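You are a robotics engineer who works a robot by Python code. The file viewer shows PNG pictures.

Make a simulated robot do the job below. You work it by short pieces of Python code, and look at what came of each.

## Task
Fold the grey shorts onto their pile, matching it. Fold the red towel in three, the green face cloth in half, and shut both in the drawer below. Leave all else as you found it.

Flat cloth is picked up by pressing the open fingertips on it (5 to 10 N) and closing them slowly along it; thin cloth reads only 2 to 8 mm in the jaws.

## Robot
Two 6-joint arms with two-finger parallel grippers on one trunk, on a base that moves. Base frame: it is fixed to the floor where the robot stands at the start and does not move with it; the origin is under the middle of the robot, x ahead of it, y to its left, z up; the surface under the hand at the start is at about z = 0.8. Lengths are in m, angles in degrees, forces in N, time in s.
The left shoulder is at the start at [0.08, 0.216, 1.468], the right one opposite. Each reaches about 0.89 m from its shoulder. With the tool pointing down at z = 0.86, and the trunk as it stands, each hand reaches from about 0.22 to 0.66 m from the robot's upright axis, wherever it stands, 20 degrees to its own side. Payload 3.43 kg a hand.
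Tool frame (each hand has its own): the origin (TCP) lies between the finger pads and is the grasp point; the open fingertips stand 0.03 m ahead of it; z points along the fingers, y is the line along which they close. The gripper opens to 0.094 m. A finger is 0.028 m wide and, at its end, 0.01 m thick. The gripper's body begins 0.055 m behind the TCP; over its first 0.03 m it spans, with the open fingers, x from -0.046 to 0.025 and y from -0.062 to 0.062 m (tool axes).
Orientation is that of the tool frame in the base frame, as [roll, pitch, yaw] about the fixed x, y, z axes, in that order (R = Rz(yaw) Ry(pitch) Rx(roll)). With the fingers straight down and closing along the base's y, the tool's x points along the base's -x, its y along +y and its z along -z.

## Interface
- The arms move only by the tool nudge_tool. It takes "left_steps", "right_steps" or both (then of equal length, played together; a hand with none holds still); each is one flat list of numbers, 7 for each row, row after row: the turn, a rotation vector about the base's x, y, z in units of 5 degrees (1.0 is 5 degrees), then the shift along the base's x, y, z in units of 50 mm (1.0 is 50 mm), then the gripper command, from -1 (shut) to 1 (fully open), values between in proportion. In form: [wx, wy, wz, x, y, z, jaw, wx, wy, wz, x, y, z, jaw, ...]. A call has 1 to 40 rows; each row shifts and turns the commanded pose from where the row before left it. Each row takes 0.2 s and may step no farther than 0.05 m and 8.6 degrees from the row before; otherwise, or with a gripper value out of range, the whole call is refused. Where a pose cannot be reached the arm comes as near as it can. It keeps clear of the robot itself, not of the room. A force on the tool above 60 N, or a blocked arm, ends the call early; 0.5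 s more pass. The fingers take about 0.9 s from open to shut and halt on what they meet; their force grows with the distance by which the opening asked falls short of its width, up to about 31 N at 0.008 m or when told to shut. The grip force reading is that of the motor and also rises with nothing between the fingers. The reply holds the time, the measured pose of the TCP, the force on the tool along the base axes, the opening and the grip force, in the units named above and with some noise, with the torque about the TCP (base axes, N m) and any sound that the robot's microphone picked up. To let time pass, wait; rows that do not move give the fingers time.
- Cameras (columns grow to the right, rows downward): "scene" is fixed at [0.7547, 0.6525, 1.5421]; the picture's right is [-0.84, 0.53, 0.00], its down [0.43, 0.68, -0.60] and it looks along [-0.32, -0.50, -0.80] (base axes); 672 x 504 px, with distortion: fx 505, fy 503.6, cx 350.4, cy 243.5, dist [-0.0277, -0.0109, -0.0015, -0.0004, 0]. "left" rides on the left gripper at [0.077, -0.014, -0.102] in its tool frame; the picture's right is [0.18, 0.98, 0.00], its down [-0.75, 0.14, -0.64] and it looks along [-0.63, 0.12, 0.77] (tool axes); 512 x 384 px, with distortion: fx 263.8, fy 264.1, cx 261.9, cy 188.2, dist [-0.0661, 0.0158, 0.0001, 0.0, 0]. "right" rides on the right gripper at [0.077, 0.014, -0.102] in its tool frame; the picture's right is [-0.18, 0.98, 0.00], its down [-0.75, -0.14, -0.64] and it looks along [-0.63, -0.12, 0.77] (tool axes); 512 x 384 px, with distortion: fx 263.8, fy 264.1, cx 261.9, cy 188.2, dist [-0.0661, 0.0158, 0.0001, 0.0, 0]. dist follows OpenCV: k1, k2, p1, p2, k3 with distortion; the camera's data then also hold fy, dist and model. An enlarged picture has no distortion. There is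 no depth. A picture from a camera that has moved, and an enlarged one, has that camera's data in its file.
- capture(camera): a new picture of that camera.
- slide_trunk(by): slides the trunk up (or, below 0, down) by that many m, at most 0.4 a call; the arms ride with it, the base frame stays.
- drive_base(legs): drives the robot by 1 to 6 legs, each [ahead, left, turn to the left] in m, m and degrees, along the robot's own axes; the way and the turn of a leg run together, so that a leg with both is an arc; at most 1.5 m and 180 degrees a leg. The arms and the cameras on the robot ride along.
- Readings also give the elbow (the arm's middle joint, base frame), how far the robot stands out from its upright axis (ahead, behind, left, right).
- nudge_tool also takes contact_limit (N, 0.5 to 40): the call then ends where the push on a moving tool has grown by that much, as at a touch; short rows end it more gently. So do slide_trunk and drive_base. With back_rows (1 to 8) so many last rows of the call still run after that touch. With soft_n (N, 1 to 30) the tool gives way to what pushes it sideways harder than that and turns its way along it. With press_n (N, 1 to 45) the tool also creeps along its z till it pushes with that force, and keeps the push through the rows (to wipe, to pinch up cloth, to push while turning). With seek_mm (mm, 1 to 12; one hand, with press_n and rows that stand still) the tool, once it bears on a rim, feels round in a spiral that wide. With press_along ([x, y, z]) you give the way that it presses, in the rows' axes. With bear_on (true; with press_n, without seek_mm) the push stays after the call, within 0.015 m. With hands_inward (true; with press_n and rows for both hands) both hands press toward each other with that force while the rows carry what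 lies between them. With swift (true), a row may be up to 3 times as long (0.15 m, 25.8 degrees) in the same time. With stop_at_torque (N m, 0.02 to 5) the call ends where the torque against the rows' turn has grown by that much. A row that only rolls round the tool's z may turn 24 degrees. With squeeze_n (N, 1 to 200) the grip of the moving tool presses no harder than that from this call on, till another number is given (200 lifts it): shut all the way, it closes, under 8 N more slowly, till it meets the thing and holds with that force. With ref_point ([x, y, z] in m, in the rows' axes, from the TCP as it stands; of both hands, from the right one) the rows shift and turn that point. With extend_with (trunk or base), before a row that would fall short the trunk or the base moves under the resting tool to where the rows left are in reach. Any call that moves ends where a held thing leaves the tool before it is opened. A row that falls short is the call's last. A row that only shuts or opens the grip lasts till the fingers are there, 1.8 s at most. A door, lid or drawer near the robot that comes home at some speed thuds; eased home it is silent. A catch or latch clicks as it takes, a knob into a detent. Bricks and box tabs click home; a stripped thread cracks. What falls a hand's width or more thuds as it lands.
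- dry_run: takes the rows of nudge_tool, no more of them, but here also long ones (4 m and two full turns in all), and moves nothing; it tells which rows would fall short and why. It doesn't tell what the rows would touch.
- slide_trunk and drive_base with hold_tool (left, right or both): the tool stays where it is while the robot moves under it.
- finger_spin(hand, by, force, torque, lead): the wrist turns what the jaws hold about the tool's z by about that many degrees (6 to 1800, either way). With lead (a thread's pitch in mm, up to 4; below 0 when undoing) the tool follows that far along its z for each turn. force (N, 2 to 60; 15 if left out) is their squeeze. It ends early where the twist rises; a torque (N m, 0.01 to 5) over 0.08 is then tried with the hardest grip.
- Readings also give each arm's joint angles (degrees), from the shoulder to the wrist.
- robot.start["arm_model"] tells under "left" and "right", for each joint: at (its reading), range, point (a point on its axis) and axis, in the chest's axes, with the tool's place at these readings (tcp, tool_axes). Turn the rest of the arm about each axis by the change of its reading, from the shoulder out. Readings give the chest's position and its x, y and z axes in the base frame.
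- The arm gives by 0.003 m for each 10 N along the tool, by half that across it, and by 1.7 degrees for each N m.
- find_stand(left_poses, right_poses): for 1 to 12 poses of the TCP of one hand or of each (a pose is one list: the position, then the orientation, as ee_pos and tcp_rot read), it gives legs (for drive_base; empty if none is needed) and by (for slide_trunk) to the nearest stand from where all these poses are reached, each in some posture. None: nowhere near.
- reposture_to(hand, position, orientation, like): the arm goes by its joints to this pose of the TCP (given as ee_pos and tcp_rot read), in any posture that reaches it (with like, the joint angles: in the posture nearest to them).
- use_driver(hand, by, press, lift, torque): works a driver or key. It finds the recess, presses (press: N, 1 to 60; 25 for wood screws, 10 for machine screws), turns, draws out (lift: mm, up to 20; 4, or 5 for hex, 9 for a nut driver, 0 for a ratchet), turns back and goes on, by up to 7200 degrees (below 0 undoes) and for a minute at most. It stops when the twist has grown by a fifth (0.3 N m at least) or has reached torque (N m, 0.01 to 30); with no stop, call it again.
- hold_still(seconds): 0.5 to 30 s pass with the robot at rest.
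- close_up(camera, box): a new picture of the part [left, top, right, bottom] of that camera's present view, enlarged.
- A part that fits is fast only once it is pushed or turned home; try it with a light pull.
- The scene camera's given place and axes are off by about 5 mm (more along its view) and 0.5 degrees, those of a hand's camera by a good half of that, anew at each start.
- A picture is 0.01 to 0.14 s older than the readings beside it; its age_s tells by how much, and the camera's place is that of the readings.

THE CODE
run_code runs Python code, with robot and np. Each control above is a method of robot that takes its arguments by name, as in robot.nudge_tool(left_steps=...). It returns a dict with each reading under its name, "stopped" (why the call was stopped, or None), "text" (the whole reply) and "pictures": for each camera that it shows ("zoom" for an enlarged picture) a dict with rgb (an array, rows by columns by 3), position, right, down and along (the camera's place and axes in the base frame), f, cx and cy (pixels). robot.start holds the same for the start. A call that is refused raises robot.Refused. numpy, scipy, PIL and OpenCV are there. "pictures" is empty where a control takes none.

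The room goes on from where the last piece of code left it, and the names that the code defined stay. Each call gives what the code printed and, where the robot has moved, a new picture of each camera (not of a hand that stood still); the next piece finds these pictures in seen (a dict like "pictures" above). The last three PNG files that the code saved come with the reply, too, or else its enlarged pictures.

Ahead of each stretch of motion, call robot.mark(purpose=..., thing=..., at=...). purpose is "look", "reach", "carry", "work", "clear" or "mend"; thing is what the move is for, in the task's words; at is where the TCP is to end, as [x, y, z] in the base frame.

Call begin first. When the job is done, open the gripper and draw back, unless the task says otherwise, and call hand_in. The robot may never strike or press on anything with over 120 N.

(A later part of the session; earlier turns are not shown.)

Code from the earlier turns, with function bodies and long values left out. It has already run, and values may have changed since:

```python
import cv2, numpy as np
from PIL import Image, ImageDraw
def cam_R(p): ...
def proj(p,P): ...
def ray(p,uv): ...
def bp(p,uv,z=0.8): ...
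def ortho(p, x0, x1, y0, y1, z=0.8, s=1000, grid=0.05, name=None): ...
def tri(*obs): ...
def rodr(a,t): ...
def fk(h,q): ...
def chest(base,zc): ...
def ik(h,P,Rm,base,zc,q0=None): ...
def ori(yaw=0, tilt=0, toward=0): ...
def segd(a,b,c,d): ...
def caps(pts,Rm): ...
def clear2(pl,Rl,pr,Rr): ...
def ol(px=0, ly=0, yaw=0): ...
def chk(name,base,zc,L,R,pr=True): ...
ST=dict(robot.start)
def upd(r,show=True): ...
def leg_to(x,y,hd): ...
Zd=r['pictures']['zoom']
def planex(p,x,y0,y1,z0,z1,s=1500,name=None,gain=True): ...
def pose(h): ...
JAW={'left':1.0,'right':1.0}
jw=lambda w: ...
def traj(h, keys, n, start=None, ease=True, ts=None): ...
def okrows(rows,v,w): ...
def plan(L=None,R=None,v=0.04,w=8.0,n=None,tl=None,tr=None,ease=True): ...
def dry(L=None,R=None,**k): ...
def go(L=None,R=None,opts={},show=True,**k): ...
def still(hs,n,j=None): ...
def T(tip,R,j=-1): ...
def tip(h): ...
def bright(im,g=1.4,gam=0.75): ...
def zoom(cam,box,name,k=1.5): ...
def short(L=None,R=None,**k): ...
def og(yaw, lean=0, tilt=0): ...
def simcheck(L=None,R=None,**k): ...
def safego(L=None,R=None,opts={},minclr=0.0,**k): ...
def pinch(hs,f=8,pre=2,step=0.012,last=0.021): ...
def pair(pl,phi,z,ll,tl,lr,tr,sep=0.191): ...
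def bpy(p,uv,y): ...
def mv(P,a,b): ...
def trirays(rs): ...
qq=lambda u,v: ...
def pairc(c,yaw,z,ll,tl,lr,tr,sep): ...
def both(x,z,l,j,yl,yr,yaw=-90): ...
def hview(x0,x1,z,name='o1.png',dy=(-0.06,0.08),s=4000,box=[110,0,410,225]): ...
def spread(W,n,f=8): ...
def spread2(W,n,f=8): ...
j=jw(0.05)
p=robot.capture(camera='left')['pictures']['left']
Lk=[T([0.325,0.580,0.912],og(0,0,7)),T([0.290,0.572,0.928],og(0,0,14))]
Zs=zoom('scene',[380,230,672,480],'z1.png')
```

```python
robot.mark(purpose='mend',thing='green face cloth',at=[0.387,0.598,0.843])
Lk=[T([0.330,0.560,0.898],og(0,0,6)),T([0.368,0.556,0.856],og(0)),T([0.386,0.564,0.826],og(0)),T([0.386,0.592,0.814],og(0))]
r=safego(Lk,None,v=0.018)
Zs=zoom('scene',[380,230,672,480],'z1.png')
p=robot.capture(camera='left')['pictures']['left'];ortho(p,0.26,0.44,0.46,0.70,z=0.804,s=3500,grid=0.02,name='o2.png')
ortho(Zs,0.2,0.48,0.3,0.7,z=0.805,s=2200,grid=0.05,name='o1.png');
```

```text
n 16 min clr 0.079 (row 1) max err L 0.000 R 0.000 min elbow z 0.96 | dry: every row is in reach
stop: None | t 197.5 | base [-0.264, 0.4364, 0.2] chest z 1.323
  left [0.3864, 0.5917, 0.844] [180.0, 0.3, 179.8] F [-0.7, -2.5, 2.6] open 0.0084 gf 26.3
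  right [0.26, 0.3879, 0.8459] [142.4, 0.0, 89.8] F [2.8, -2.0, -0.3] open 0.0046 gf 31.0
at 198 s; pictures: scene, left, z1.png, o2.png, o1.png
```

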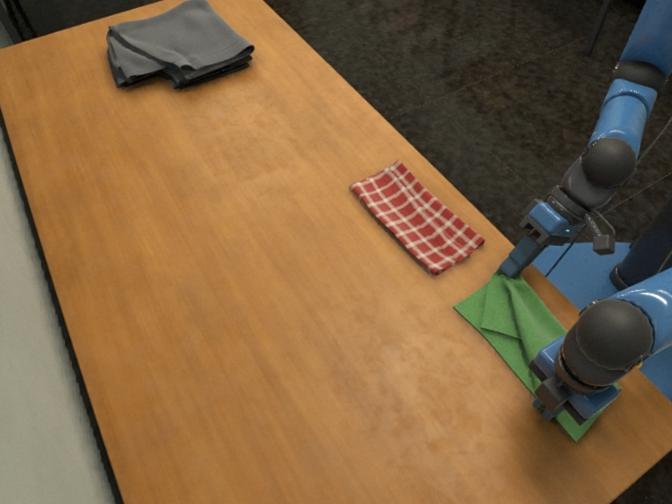

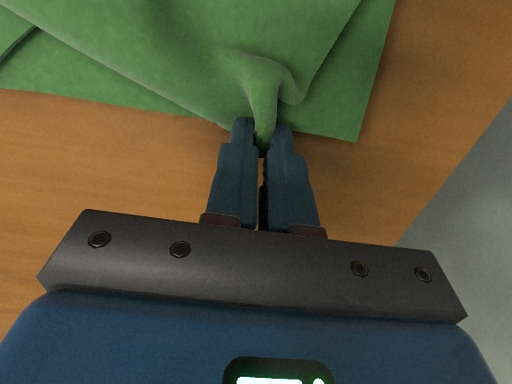

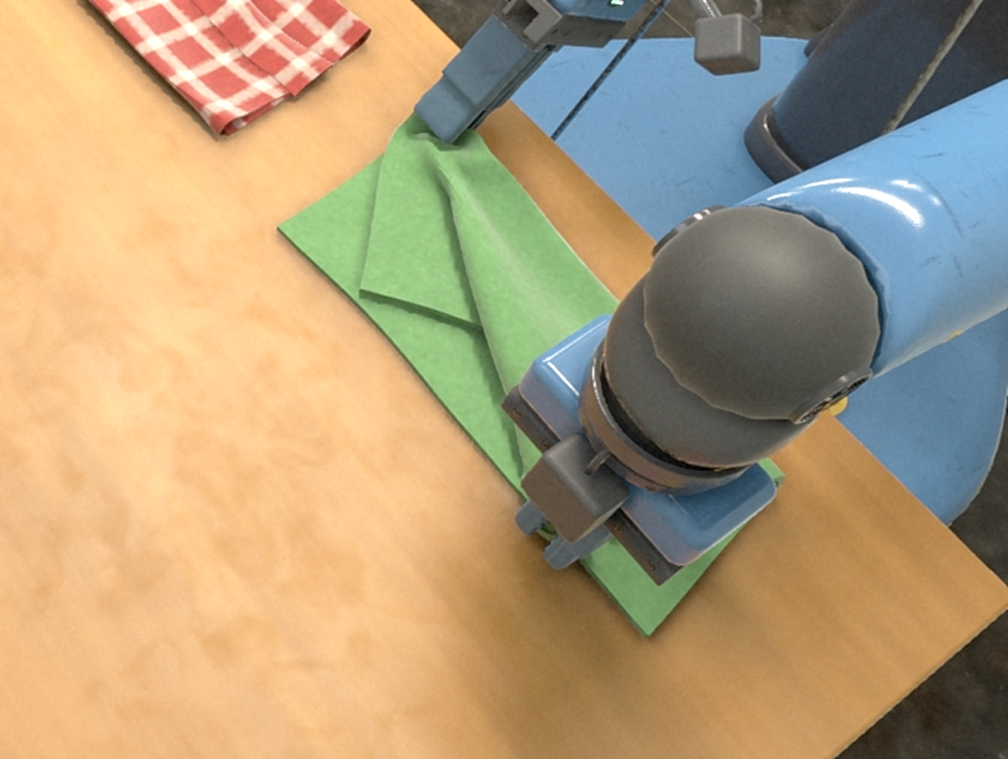

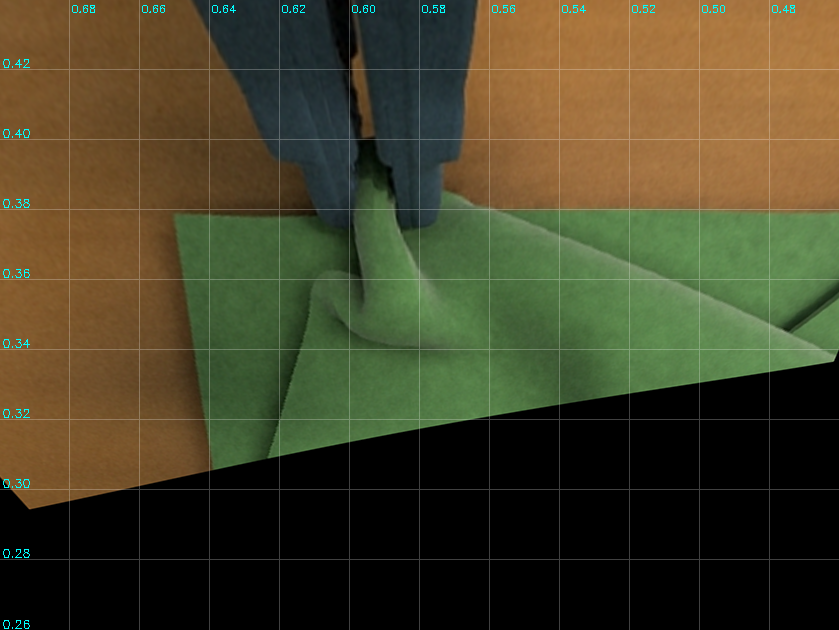

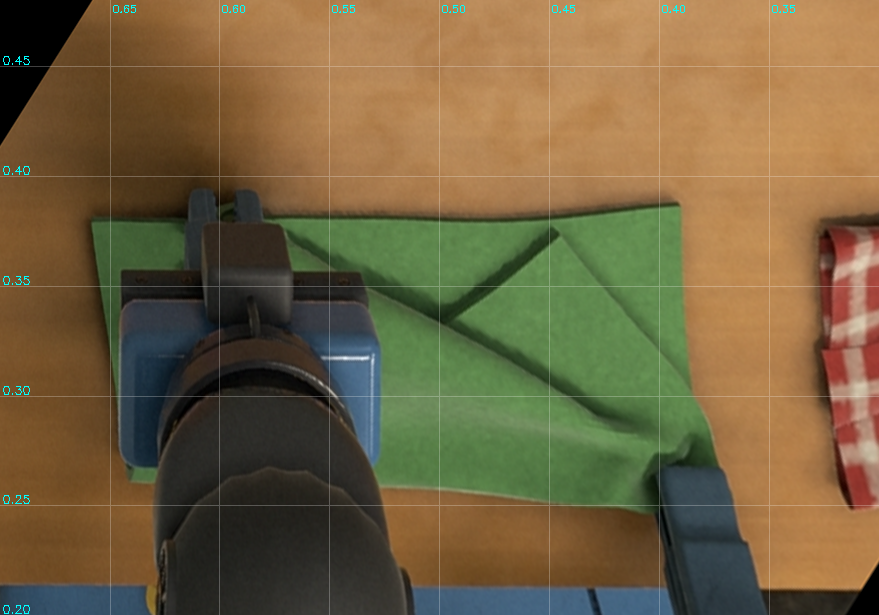

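```python
robot.mark(purpose='mend',thing='green face cloth',at=[0.265,0.59,0.87])
Lk=[T([0.345,0.590,0.875],og(0)),T([0.275,0.590,0.905],og(0,0,14)),T([0.215,0.592,0.880],og(0,0,24))]
r=safego(Lk,None,v=0.028)
Zs=zoom('scene',[380,230,672,480],'z1.png')
ortho(Zs,0.15,0.48,0.3,0.7,z=0.805,s=2200,grid=0.05,name='o1.png');
```

```text
n 10 min clr 0.054 (row 10) max err L 0.000 R 0.000 min elbow z 0.96 | dry: every row is in reach
stop: None | t 200.0 | base [-0.264, 0.4364, 0.2] chest z 1.323
  left [0.2022, 0.5922, 0.9077] [179.9, 23.9, -180.0] F [1.0, -1.3, 1.1] open 0.0084 gf 24.9
  right [0.2597, 0.3879, 0.8461] [142.4, 0.0, 89.8] F [3.0, -2.1, -0.5] open 0.0046 gf 32.0
at 200 s; pictures: scene, left, z1.png, o1.png
```

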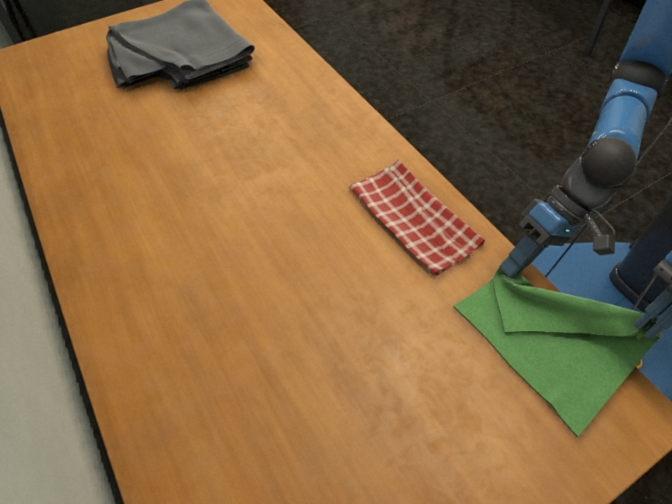

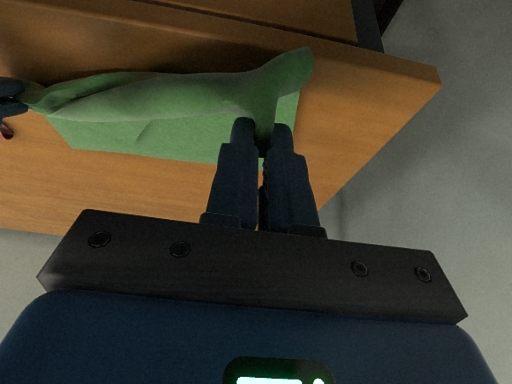

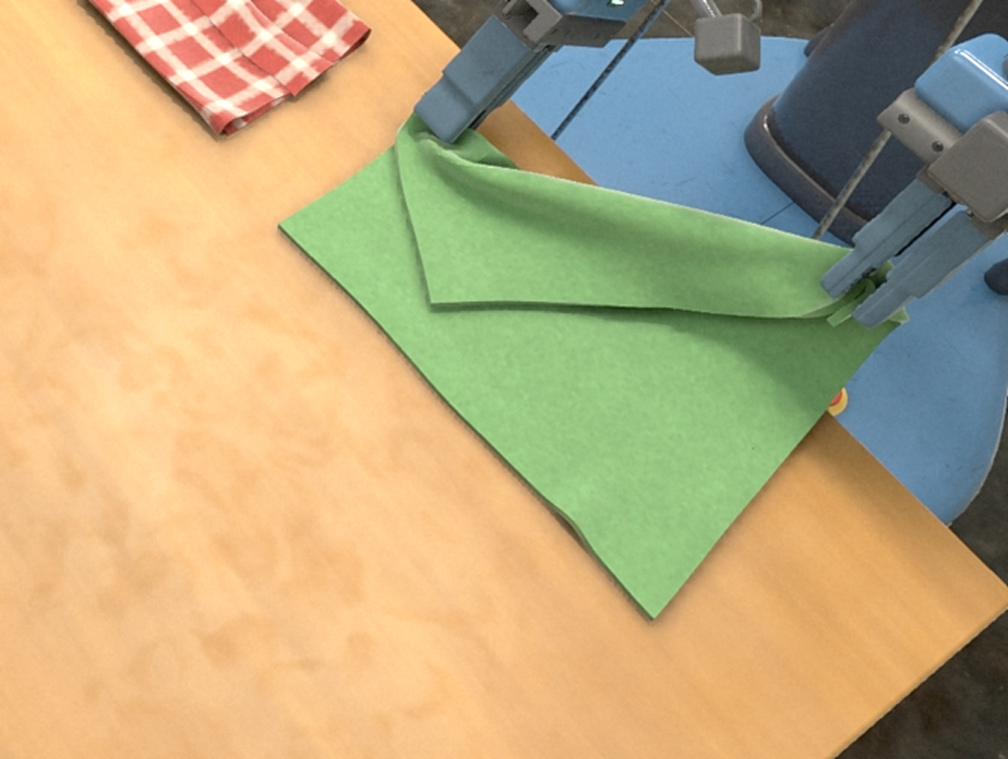

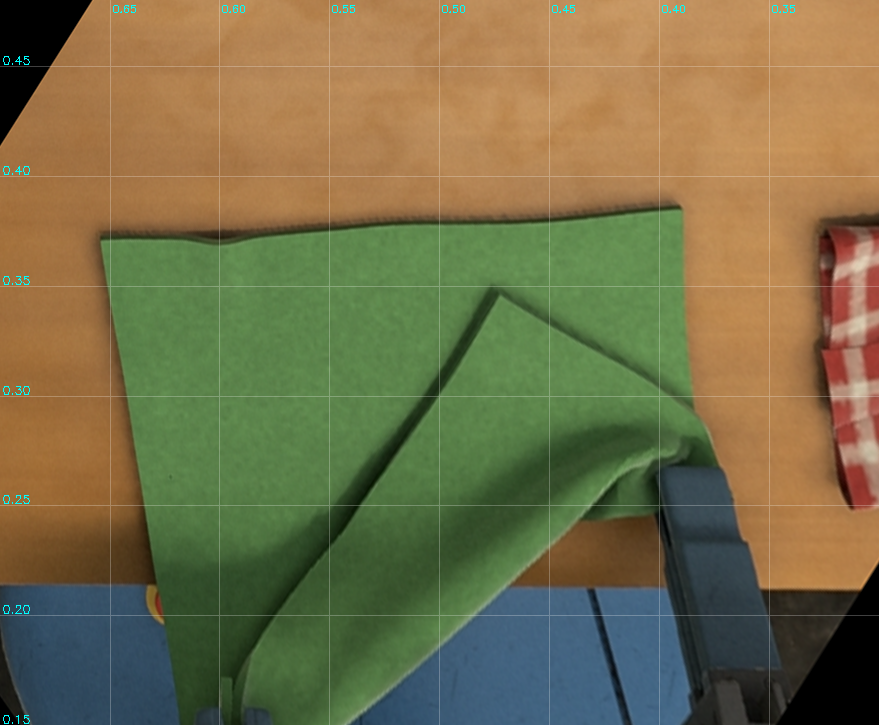

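```python
robot.mark(purpose='mend',thing='green face cloth',at=[0.295,0.585,0.86])
r=safego([T([0.262,0.588,0.875],og(0,0,12)),T([0.300,0.580,0.828],og(0,0,0))],None,v=0.025)
robot.mark(purpose='clear',thing='green face cloth',at=[0.25,0.388,0.92])
j=jw(0.04)
Lk=[T([0.300,0.580,0.830],og(0),j),T([0.296,0.580,0.86],og(0,0,4),j),T([0.28,0.58,0.90],og(0,0,14),j)]
Rk=[T([0.276,0.388,0.828],og(-90,38),jw(0.03)),T([0.252,0.388,0.852],og(-90,33),jw(0.03)),T([0.25,0.388,0.90],og(-90,28),jw(0.03))]
tt=[0.25,0.6,1]
r=safego(Lk,Rk,tl=tt,tr=tt,n=8,ease=False)
Zs=zoom('scene',[380,230,672,480],'z1.png')
ortho(Zs,0.15,0.48,0.3,0.7,z=0.805,s=2200,grid=0.05,name='o1.png');
```

```text
n 6 min clr 0.052 (row 2) max err L 0.000 R 0.000 min elbow z 0.96 | dry: every row is in reach
stop: None | t 201.7 | base [-0.264, 0.4364, 0.2] chest z 1.323
  left [0.3006, 0.5798, 0.858] [-179.9, -0.3, 179.9] F [0.0, -0.4, 0.7] open 0.0082 gf 25.6
  right [0.2602, 0.3878, 0.8457] [142.4, 0.0, 89.8] F [2.5, -2.7, -2.8] open 0.0046 gf 30.5
n 8 min clr 0.046 (row 8) max err L 0.000 R 0.000 min elbow z 0.96 | dry: every row is in reach
stop: None | t 203.7 | base [-0.264, 0.4364, 0.2] chest z 1.323
  left [0.2721, 0.5805, 0.9299] [-179.9, 14.3, -179.8] F [1.3, -1.0, 1.3] open 0.0403 gf 0.1
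  right [0.2354, 0.3879, 0.9267] [151.5, -0.2, 90.4] F [1.1, -2.8, -2.2] open 0.0295 gf 0.1
at 204 s; pictures: scene, right, left, z1.png, o1.png
```

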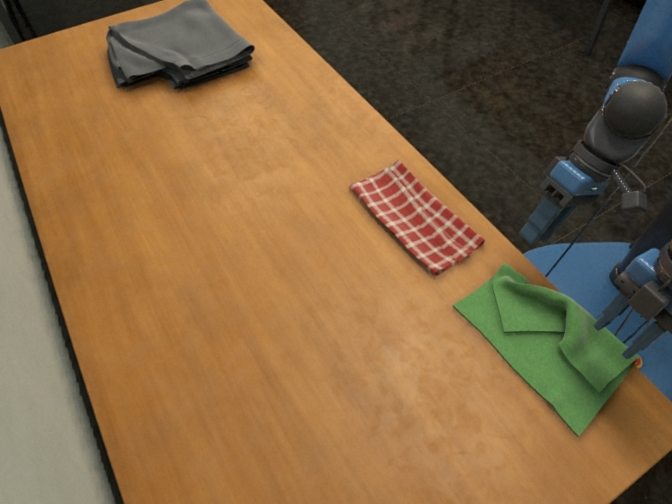

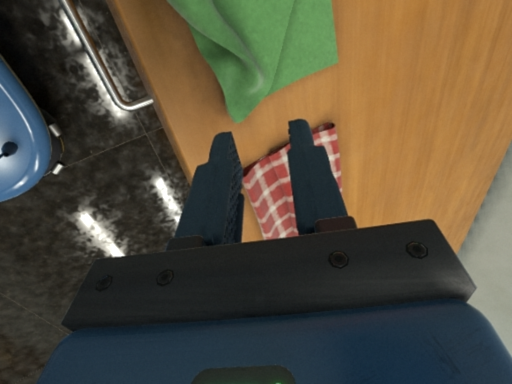

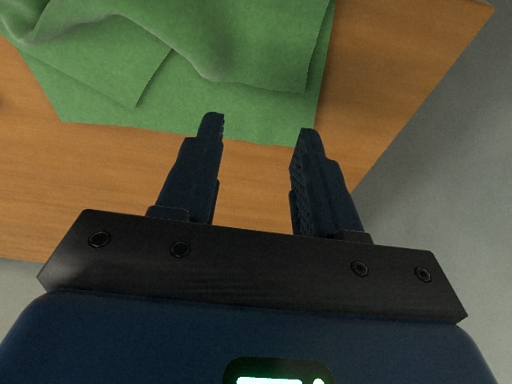

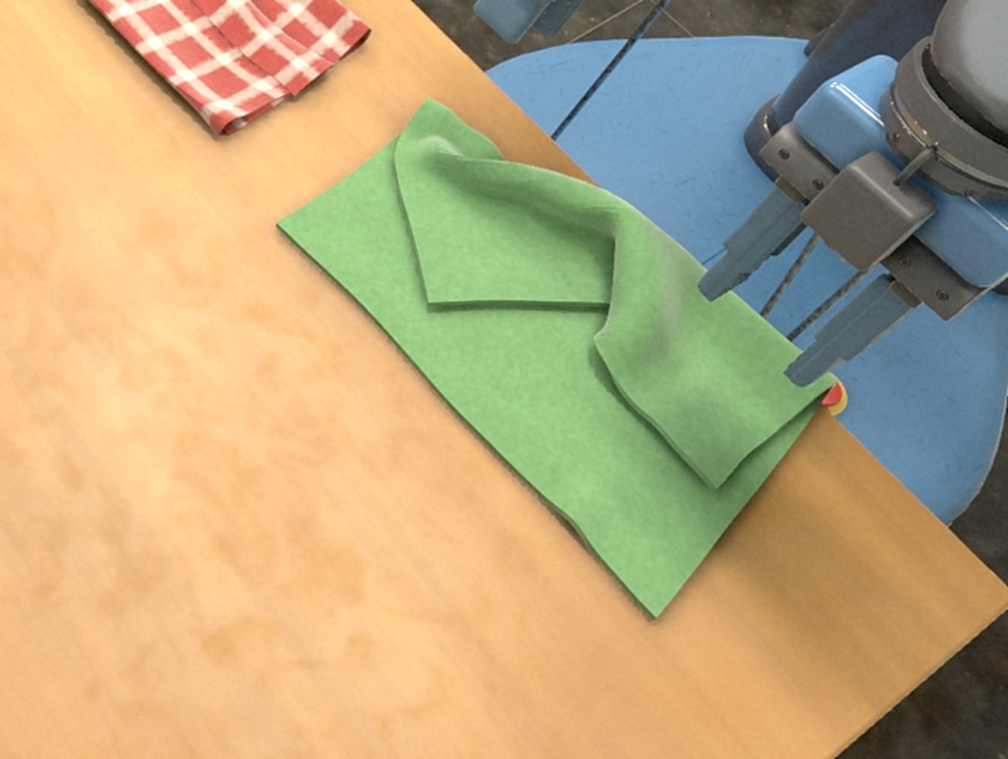

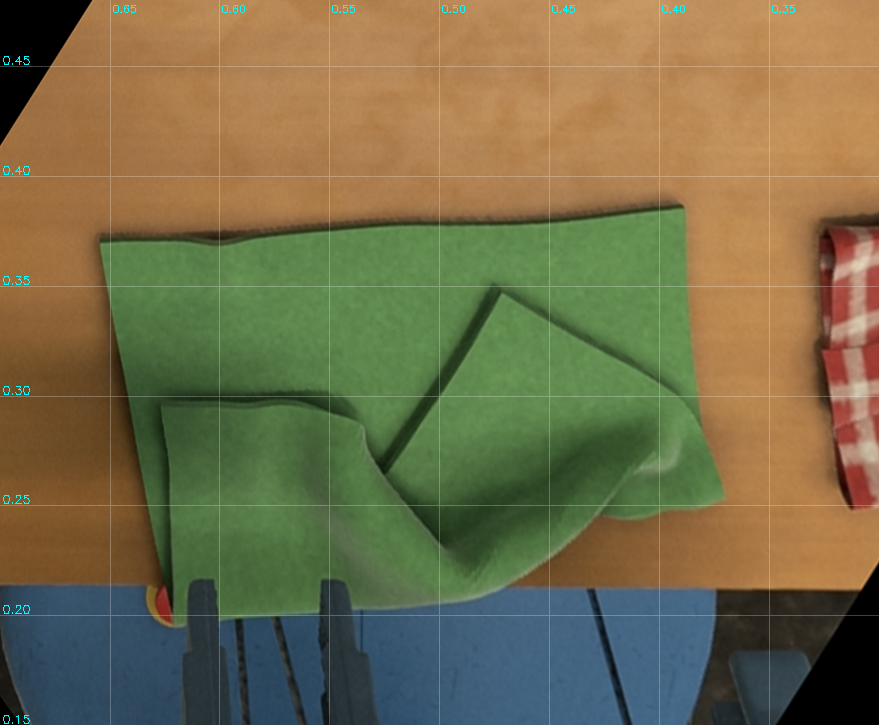

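```python
Rh0=robot.close_up(camera='right',box=[40,0,200,120])['pictures']['zoom']
Image.fromarray(bright(Rh0['rgb'])).save('z3.png')
robot.mark(purpose='reach',thing='drawer',at=[0.15,0.435,0.73])
r=upd(robot.drive_base(legs=[leg_to(-0.47,0.24,0)]))
Lh1=zoom('left',[130,0,512,286],'z1.png',k=2)
```

```text
stop: None | t 206.4 | base [-0.4732, 0.2406, -0.0] chest z 1.323
  left [0.0629, 0.382, 0.9297] [-180.0, 14.2, 180.0] F [1.2, -0.2, 0.4] open 0.0403 gf 0.2
  right [0.0253, 0.1897, 0.9267] [151.5, -0.2, 90.2] F [2.1, -0.2, -1.1] open 0.0295 gf 0.0
at 206 s; pictures: scene, right, left, z3.png, z1.png
```

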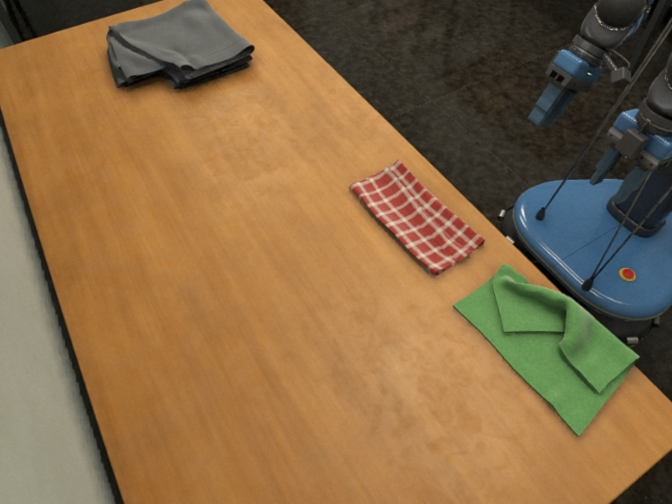

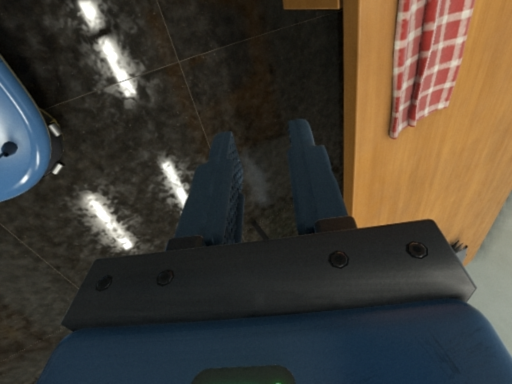

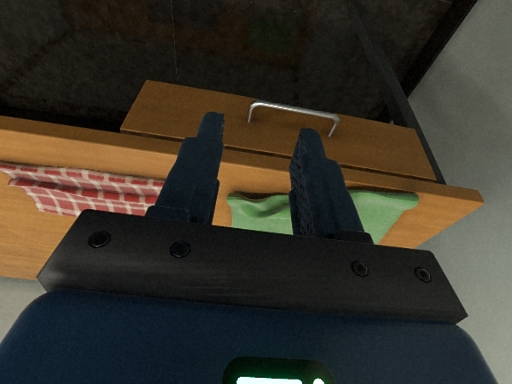

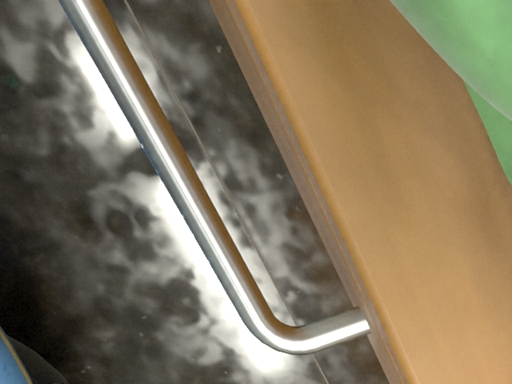

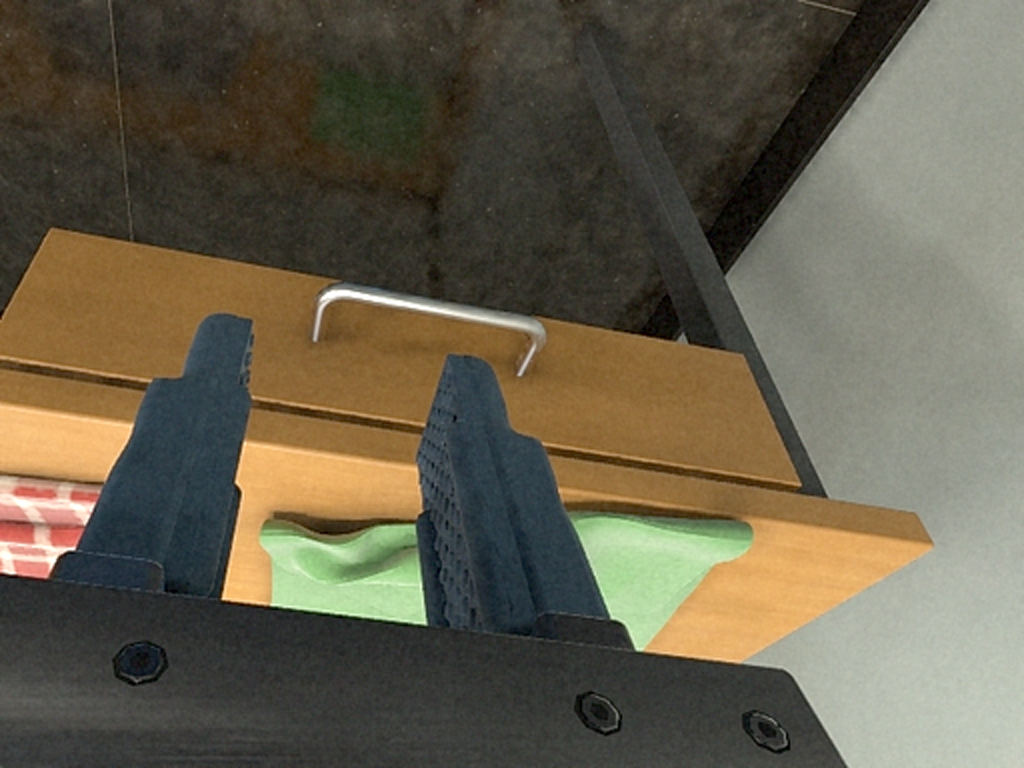

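```python
h2=lambda u,v:(u/2,v/2)
print('foot R',tri((Lh1,h2(315,341)),(Zd,h2(548,338))))
print('foot L',tri((Lh1,h2(519,375)),(Zd,h2(692,515))))
A=[];b=[]
for p,uvs in [(Lh1,[h2(360,294),h2(510,321)]),(Zd,[h2(625,343),h2(715,463)]),(Rh0,[(84,10),(240,290)])]:
    for uv in uvs:
        d=ray(p,uv);n=np.array([d[2],-d[0]]);n/=np.linalg.norm(n);A.append(n);b.append(n@p['position'][[0,2]])
xz,res,_,_=np.linalg.lstsq(np.array(A),np.array(b),rcond=None);print('bar x,z',xz.round(4),(np.array(A)@xz-b).round(4))
def bpx(p,uv,x):
    d=ray(p,uv); return (p['position']+d*(x-p['position'][0])/d[0]).round(3)
for x in (0.208,0.215):
    print(x,[bpx(Lh1,h2(*uv),x) for uv in [(315,341),(519,375),(52,229),(743,353),(802,486)]])
print('post',bp(Rh0,(330,333),xz[1]).round(3),'bar',bp(Rh0,(240,290),xz[1]).round(3),'dia',np.linalg.norm(bp(Rh0,(142,147),xz[1])-bp(Rh0,(172,130),xz[1])).round(4))
```

```text
foot R (array([0.2153, 0.3809, 0.7099]), array([0.0008, 0.0008]))
foot L (array([0.2133, 0.5029, 0.7116]), array([0.0001, 0.0001]))
bar x,z [0.179  0.7122] [-0.0012 -0.0014  0.0019  0.0016 -0.0009 -0.0003]
0.208 [array([0.208, 0.381, 0.719]), array([0.208, 0.5  , 0.718]), array([0.208, 0.224, 0.662]), array([0.208, 0.661, 0.658]), array([0.208, 0.661, 0.77 ])]
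0.215 [array([0.215, 0.382, 0.711]), array([0.215, 0.504, 0.71 ]), array([0.215, 0.219, 0.652]), array([0.215, 0.67 , 0.648]), array([0.215, 0.669, 0.763])]
post [0.199 0.381 0.712] bar [0.179 0.403 0.712] dia 0.0101
at 206 s; pictures: none, as the robot has not moved
```

```python
j=jw(0.032);RG=og(-90,45)
robot.mark(purpose='reach',thing='drawer',at=[0.169,0.442,0.722])
Lk=[T([0.085,0.425,0.82],og(-55,22,8),j),T([0.158,0.442,0.733],RG,j)]
r=safego(Lk,None)
if r:
    p=zoom('left',[130,20,400,220],'z1.png',k=2)
    im=np.array(Image.open('z1.png'))
    for P in [[0.179,0.442,0.712],[0.179,0.49,0.712],[0.179,0.395,0.712],[0.214,0.503,0.711],[0.214,0.381,0.711]]:
        u=proj(p,P)*2;cv2.circle(im,(int(u[0]),int(u[1])),4,(255,0,0),-1)
    Image.fromarray(im).save('z1.png')
```

```text
n 18 min clr 0.048 (row 1) max err L 0.000 R 0.000 min elbow z 0.96 | dry: every row is in reach
stop: None | t 210.5 | base [-0.4731, 0.2407, -0.0] chest z 1.323
  left [0.1368, 0.443, 0.754] [134.9, 0.1, 90.3] F [1.5, -2.4, 0.5] open 0.0343 gf 0.1
  right [0.026, 0.1903, 0.9263] [151.6, -0.2, 90.2] F [1.2, -0.8, -1.2] open 0.0295 gf 0.0
at 210 s; pictures: scene, left, z1.png
```

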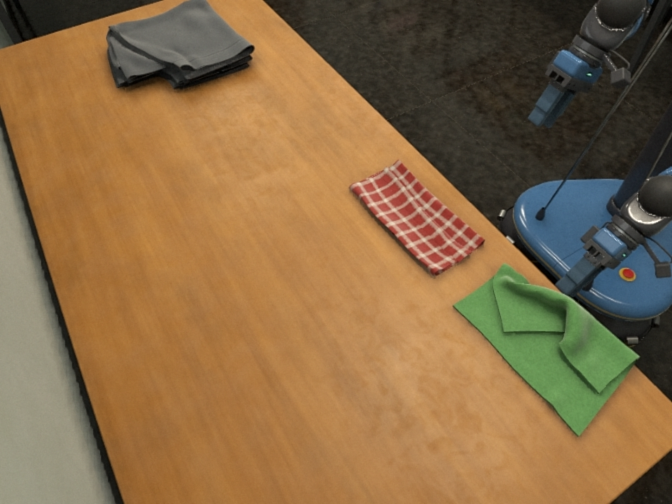

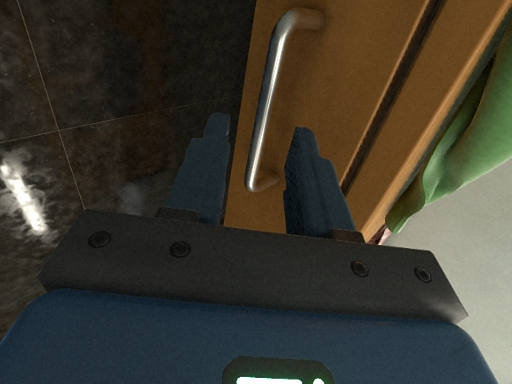

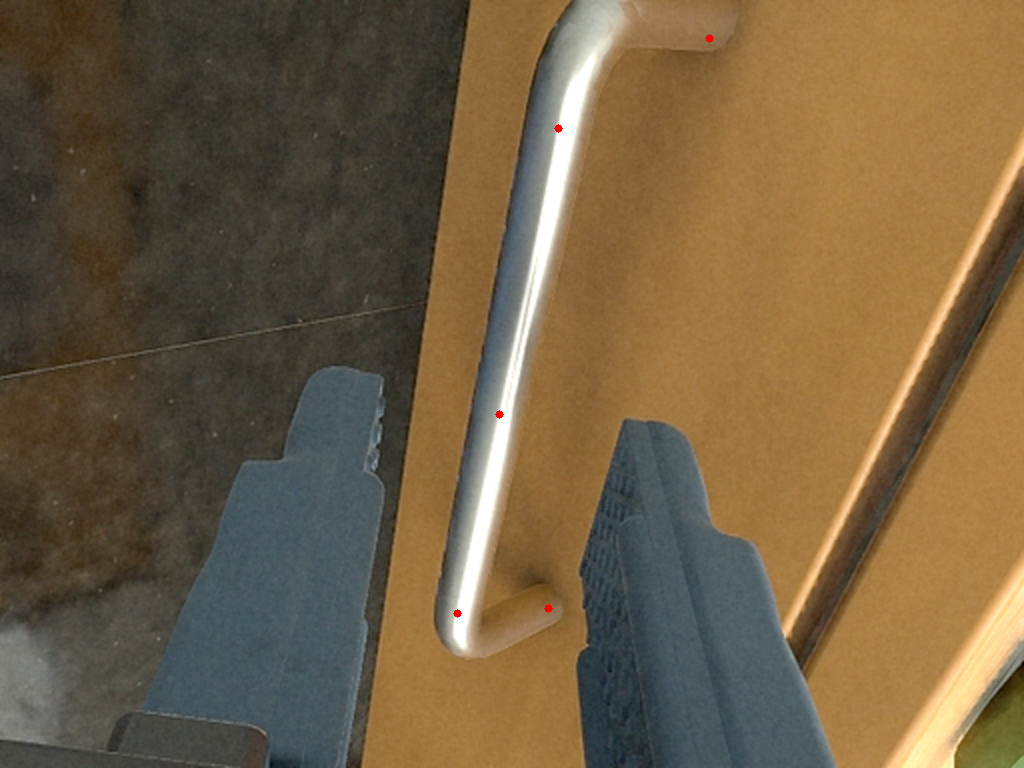

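```python
robot.mark(purpose='reach',thing='drawer',at=[0.169,0.442,0.722])
r=go([T([0.190,0.442,0.701],RG,jw(0.028))],None,n=3,opts=dict(contact_limit=12))
if not r['stopped']:
    JAW['left']=-1.0;r=upd(robot.nudge_tool(left_steps=[0,0,0,0,0,0,-1],squeeze_n=200))
    robot.mark(purpose='work',thing='drawer',at=[0.109,0.442,0.722])
    p0,R0_=pose('left')
    r=go([(p0+[-0.06,0,0],R0_,-1)],None,n=6,opts=dict(soft_n=8));print(r['text'][:700])
```

```text
stop: None | t 212.8 | base [-0.4731, 0.2407, -0.0] chest z 1.323
  left [0.1691, 0.4419, 0.7215] [134.9, 0.1, 89.8] F [0.4, -1.7, 0.6] open 0.0283 gf 0.1
  right [0.0261, 0.1903, 0.9263] [151.6, -0.2, 90.2] F [1.1, -0.8, -1.2] open 0.0295 gf 0.0
stop: None | t 213.5 | base [-0.4731, 0.2407, -0.0] chest z 1.3231
  left [0.1712, 0.4417, 0.7236] [135.0, 0.2, 90.1] F [3.8, -2.1, 1.6] open 0.0098 gf 31.0
  right [0.0261, 0.1902, 0.9263] [151.6, -0.2, 90.2] F [1.1, -0.8, -1.2] open 0.0295 gf 0.1
stop: None | t 215.2 | base [-0.4731, 0.2407, -0.0] chest z 1.323
  left [0.1177, 0.4417, 0.7236] [134.5, 0.3, 90.2] F [18.6, -2.8, 1.1] open 0.0098 gf 31.0
  right [0.0273, 0.1902, 0.9256] [151.6, -0.2, 90.2] F [2.4, -3.5, -0.2] open 0.0295 gf 0.0
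time_s: 215.2
left_ee_pos: [0.1177, 0.4417, 0.7236]
left_tcp_rot: [134.5, 0.3, 90.2]
left_force: [18.6, -2.8, 1.1]
left_moment: [0.15, 0.32, 0.52]
left_opening: 0.0098
left_finger_force: 31.0
left_joint angles: [-2.1, 3.4, 0.0, 75.9, -2.9, -33.8, -85.6]
left_elbow: [-0.3349, 0.454, 0.964]
right_ee_pos: [0.0273, 0.1902, 0.9256]
right_tcp_rot: [151.6, -0.2, 90.2]
right_force: [2.4, -3.5, -0.2]
right_moment: [0.56, 0.3, 0.22]
right_opening: 0.0295
right_finger_force: 0.0
right_joint angles: [-27.1, 6.0, 0.0, 116.7, -12.3, -96.6, 112.5]
right_elbow: [-0.3279, 0.059, 0.967]
left joints allow a turn about the tool's z of: [80.0, -260.0]
trunk travel left (down, up): [-0.655, 0.185]
robot x, y, hea
at 215 s; pictures: scene, left
```

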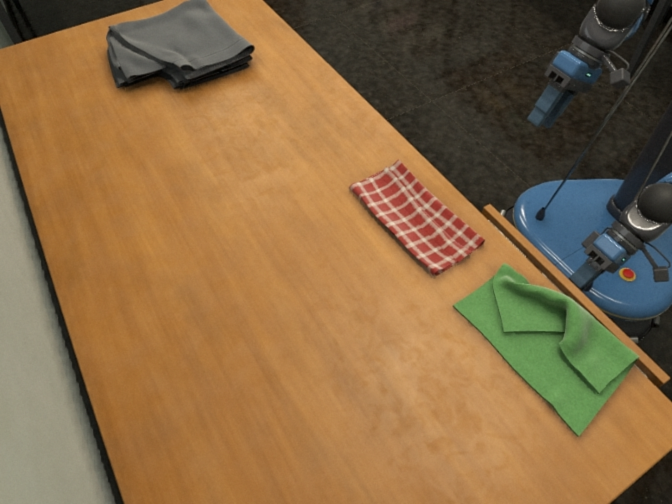

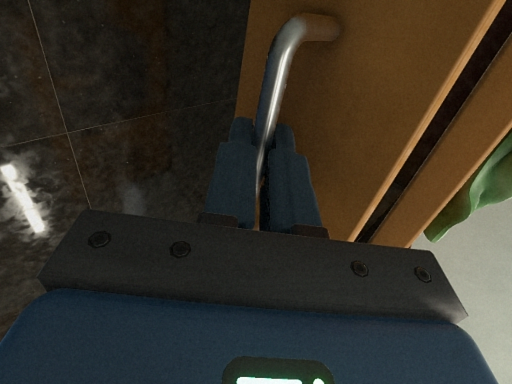

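```python
p0,R0_=pose('left')
robot.mark(purpose='work',thing='drawer',at=[-0.15,0.442,0.722])
Lk=[(np.array([-0.15,p0[1],p0[2]]),R0_,-1)]
print(short(Lk,None,v=0.015,ease=False))
r=go(Lk,None,v=0.015,ease=False,opts=dict(soft_n=8,contact_limit=14));print(r['text'][:500])
```

```text
every row is in reach
stop: None | t 226.3 | base [-0.4731, 0.2407, -0.0] chest z 1.323
  left [-0.1498, 0.4417, 0.7237] [131.7, 0.7, 90.0] F [19.4, -1.1, 0.3] open 0.0098 gf 31.0
  right [0.0274, 0.1906, 0.9255] [151.7, -0.2, 90.3] F [2.4, -3.0, -0.6] open 0.0295 gf 0.0
time_s: 226.3
left_ee_pos: [-0.1498, 0.4417, 0.7237]
left_tcp_rot: [131.7, 0.7, 90.0]
left_force: [19.4, -1.1, 0.3]
left_moment: [0.25, 0.19, -0.17]
left_opening: 0.0098
left_finger_force: 31.0
left_joint angles: [-8.5, -37.5, 0.0, 105.7, -17.2, -20.9, -67.6]
left_elbow: [-0.582, 0.486, 1.013]
right_ee_pos: [0.0274, 0.1906, 0.9255]
right_tcp_rot: [151.7, -0.2, 90.3]
right_force: [2.4, -3.0, -0.6]
right_moment: [0.41, 0.24, 0.14]
right_opening: 0.0295
right_finger_force: 0.0
right_joint angles: [
at 226 s; pictures: scene, left
```

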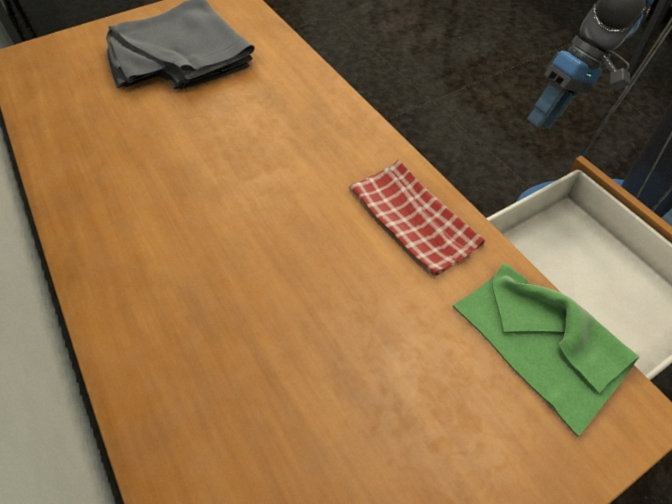

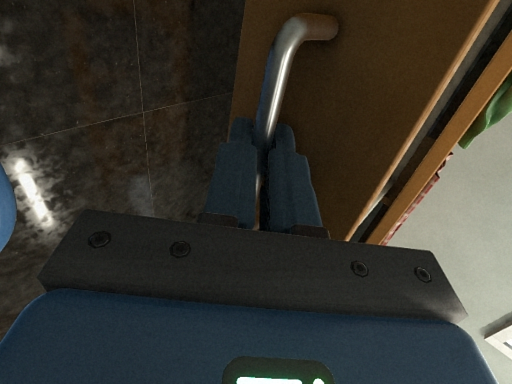

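```python
p0,R0_=pose('left')
robot.mark(purpose='work',thing='drawer',at=[-0.185,0.442,0.722])
Lk=[(np.array([-0.187,p0[1],p0[2]]),R0_,-1)]
s=short(Lk,None,v=0.01,ease=False);print(s)
if 'every' in s: r=go(Lk,None,v=0.01,ease=False,opts=dict(soft_n=8,contact_limit=12))
Sx=robot.capture(camera='scene')['pictures']['scene']
Zs=zoom('scene',[460,130,672,390],'z1.png')
print('anchors',bp(seen['scene'],(541,213),0.3).round(3),bp(seen['scene'],(588,284),0.3).round(3),'base',ST['robot x, y, heading'])
```

```text
every row is in reach
stop: stopped in row 2 (left hand): the force on the tool changed by as much as was asked; the commanded pose now lies on the row's line, as far along as the tool got | t 227.3 | base [-0.4734, 0.247, 0.1] chest z 1.3229
  left [-0.1499, 0.4417, 0.7237] [131.4, 0.7, 90.0] F [6.0, -0.3, -0.8] open 0.0098 gf 30.5
  right [0.0254, 0.1908, 0.9262] [151.6, -0.2, 90.3] F [2.3, -3.1, -0.8] open 0.0295 gf 0.2
anchors [-0.326  0.096  0.3  ] [-0.246  0.366  0.3  ] base [-0.4734, 0.247, 0.1]
at 227 s; pictures: scene, z1.png
```

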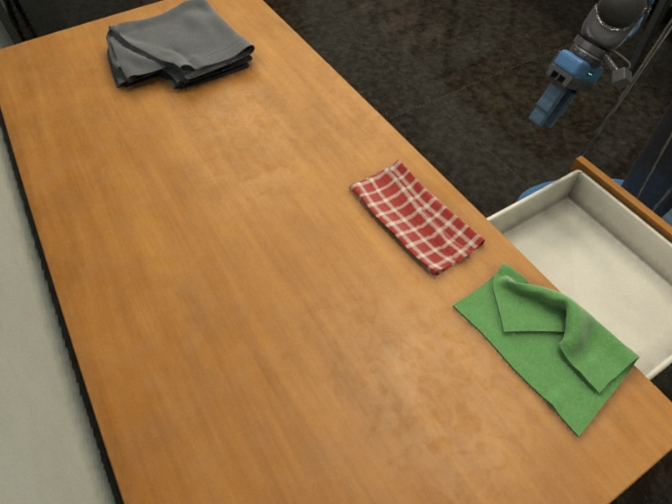

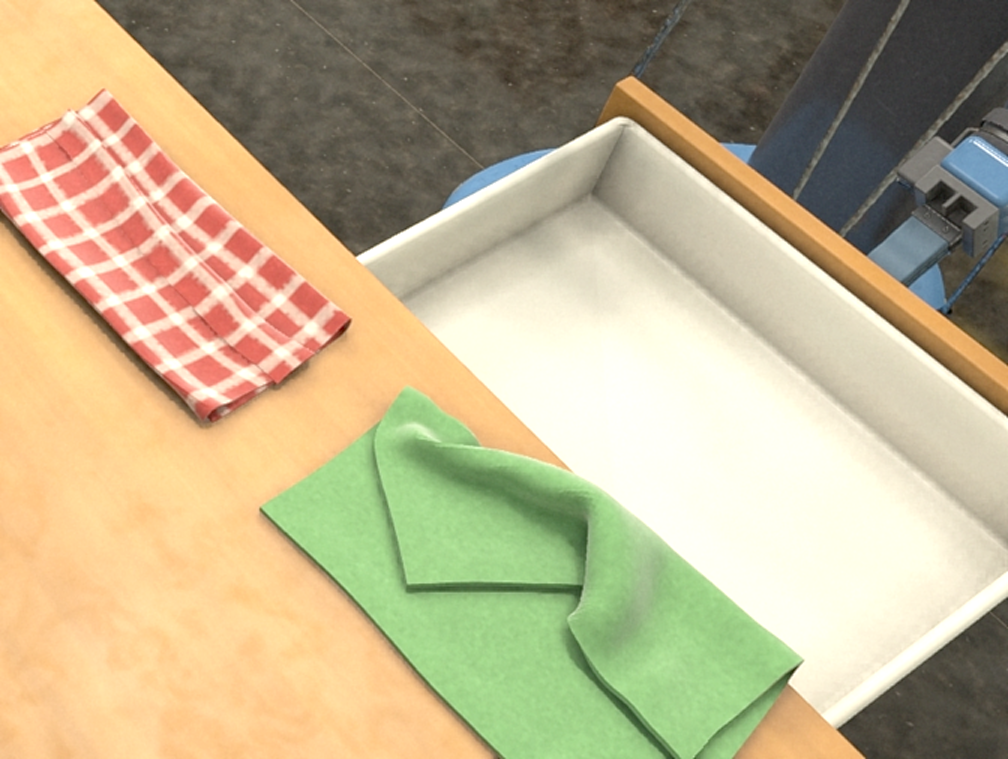

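```python
f15=lambda u,v:(u/1.5,v/1.5)
print('face corner',bpx(Zs,f15(632,76),-0.107),bp(Zs,f15(632,76),0.764).round(3),bp(Zs,f15(614,85),0.764).round(3))
for z in (0.735,0.745,0.755): print(z,'wall top corner',bp(Zs,f15(622,125),z).round(3),'left wall top',bp(Zs,f15(1000,580),z).round(3))
for z in (0.655,0.665,0.675,0.685): print(z,'floor corner',bp(Zs,f15(592,193),z).round(3),'floor front edge',bp(Zs,f15(950,510),z).round(3))
print(r['text'][:1600])
```

```text
face corner [-0.107  0.238  0.776] [-0.121  0.232  0.764] [-0.102  0.231  0.764]
0.735 wall top corner [-0.105  0.25   0.735] left wall top [-0.003  0.649  0.735]
0.745 wall top corner [-0.094  0.255  0.745] left wall top [0.006 0.649 0.745]
0.755 wall top corner [-0.084  0.26   0.755] left wall top [0.016 0.649 0.755]
0.655 floor corner [-0.11   0.251  0.655] floor front edge [-0.097  0.596  0.655]
0.665 floor corner [-0.1    0.256  0.665] floor front edge [-0.087  0.597  0.665]
0.675 floor corner [-0.09   0.261  0.675] floor front edge [-0.078  0.598  0.675]
0.685 floor corner [-0.08   0.265  0.685] floor front edge [-0.068  0.598  0.685]
time_s: 227.3
left_ee_pos: [-0.1499, 0.4417, 0.7237]
left_tcp_rot: [131.4, 0.7, 90.0]
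left_force: [6.0, -0.3, -0.8]
left_moment: [-0.01, 0.14, -0.08]
left_opening: 0.0098
left_finger_force: 30.5
left_joint angles: [-8.5, -37.3, 0.0, 105.4, -17.3, -20.7, -67.5]
left_elbow: [-0.582, 0.485, 1.012]
right_ee_pos: [0.0254, 0.1908, 0.9262]
right_tcp_rot: [151.6, -0.2, 90.3]
right_force: [2.3, -3.1, -0.8]
right_moment: [0.36, 0.19, 0.25]
right_opening: 0.0295
right_finger_force: 0.2
right_joint angles: [-27.1, 6.0, 0.0, 116.7, -12.3, -96.6, 112.5]
right_elbow: [-0.329, 0.059, 0.967]
left joints allow a turn about the tool's z of: [110.0, -240.0]
trunk travel left (down, up): [-0.655, 0.185]
robot x, y, heading: [-0.4734, 0.247, 0.1]
stands out: [0.54, 0.37, 0.37, 0.36]
chest position: [-0.4739, 0.2419, 1.3229]
chest axes: [[1.0, -0.0035, -0.0006], [0.0035, 1.0, -0.0005], [0.0006, 0.0005, 1.0]]
stops so far: 1
stopped in row 2 (left hand): the force on the tool changed by as much as was asked; the commanded pose now lies on the row's line, as far along as the tool got
at 227 s; pictures: none, as the robot has not moved
```

```python
robot.mark(purpose='clear',thing='drawer',at=[-0.06,0.38,0.95])
t=tip('left');R0_=pose('left')[1];ax=R0_[:,2];j=jw(0.03)
Lk=[T(t,R0_,j),T(t-0.03*ax,R0_,j),T([-0.150,0.44,0.80],og(-90,38),j),T([-0.09,0.41,0.885],og(-90,24),jw(0.043)),T([0.03,0.36,0.905],og(-90,14),jw(0.043))]
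Rk=[T([0.045,0.15,0.905],og(-90,14),jw(0.043))]
r=safego(Lk,Rk,tl=[0.12,0.26,0.48,0.73,1],ease=False,n=15)
if r and not r['stopped']:
    robot.mark(purpose='reach',thing='red towel',at=[0.378,0.085,0.87])
    r=upd(robot.drive_base(legs=[leg_to(-0.30,0.19,0)]))
```

```text
n 15 min clr 0.049 (row 15) max err L 0.000 R 0.000 min elbow z 0.96 | dry: every row is in reach
stop: None | t 231.2 | base [-0.4723, 0.2432, -0.0] chest z 1.323
  left [0.0208, 0.3592, 0.9352] [165.8, -0.1, 89.9] F [0.7, -0.2, 0.0] open 0.0427 gf 0.1
  right [0.0376, 0.1496, 0.9339] [165.8, 0.1, 89.9] F [1.0, -3.1, -1.5] open 0.0427 gf 0.0
stop: None | t 233.4 | base [-0.3042, 0.1853, 0.0] chest z 1.323
  left [0.1908, 0.3066, 0.9365] [165.7, -0.1, 89.9] F [0.6, -0.2, -0.4] open 0.0427 gf 0.1
  right [0.2084, 0.0967, 0.9344] [165.7, 0.1, 89.9] F [1.9, -1.3, -1.5] open 0.0427 gf 0.0
at 233 s; pictures: scene, right, left
```

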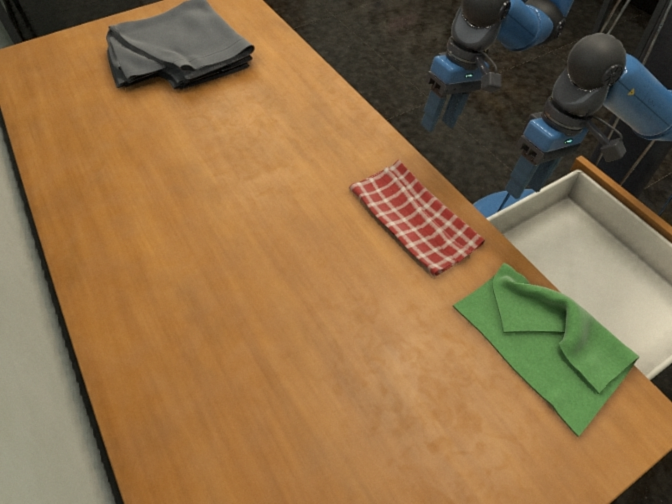

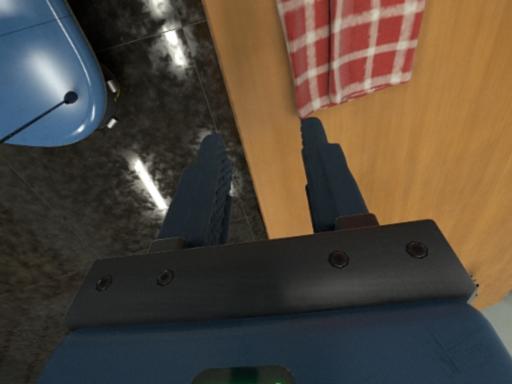

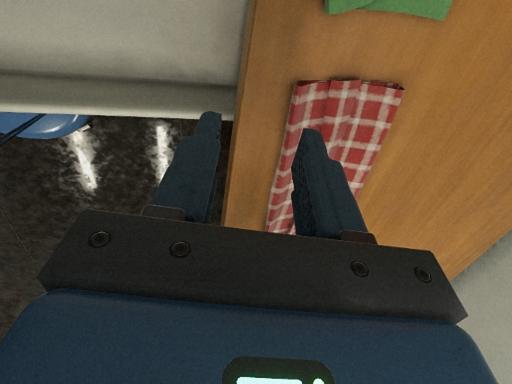

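```python
ps=robot.capture(camera='scene')['pictures']['scene']
Image.fromarray(cv2.resize(ps['rgb'],None,fx=1.6,fy=1.6,interpolation=cv2.INTER_CUBIC)).save('a.png')
pl_=robot.capture(camera='left')['pictures']['left'];pr_=robot.capture(camera='right')['pictures']['right']
Image.fromarray(np.hstack([bright(pl_['rgb']),bright(pr_['rgb'])])).save('b.png')
a=ortho(pl_,0.2,0.45,0.0,0.4,z=0.812,s=1800,grid=0.02);b=ortho(pr_,0.2,0.45,0.0,0.4,z=0.812,s=1800,grid=0.02)
Image.fromarray(bright(np.vstack([a,b]))).save('c.png')
```

```text
at 233 s; pictures: a.png, b.png, c.png
```

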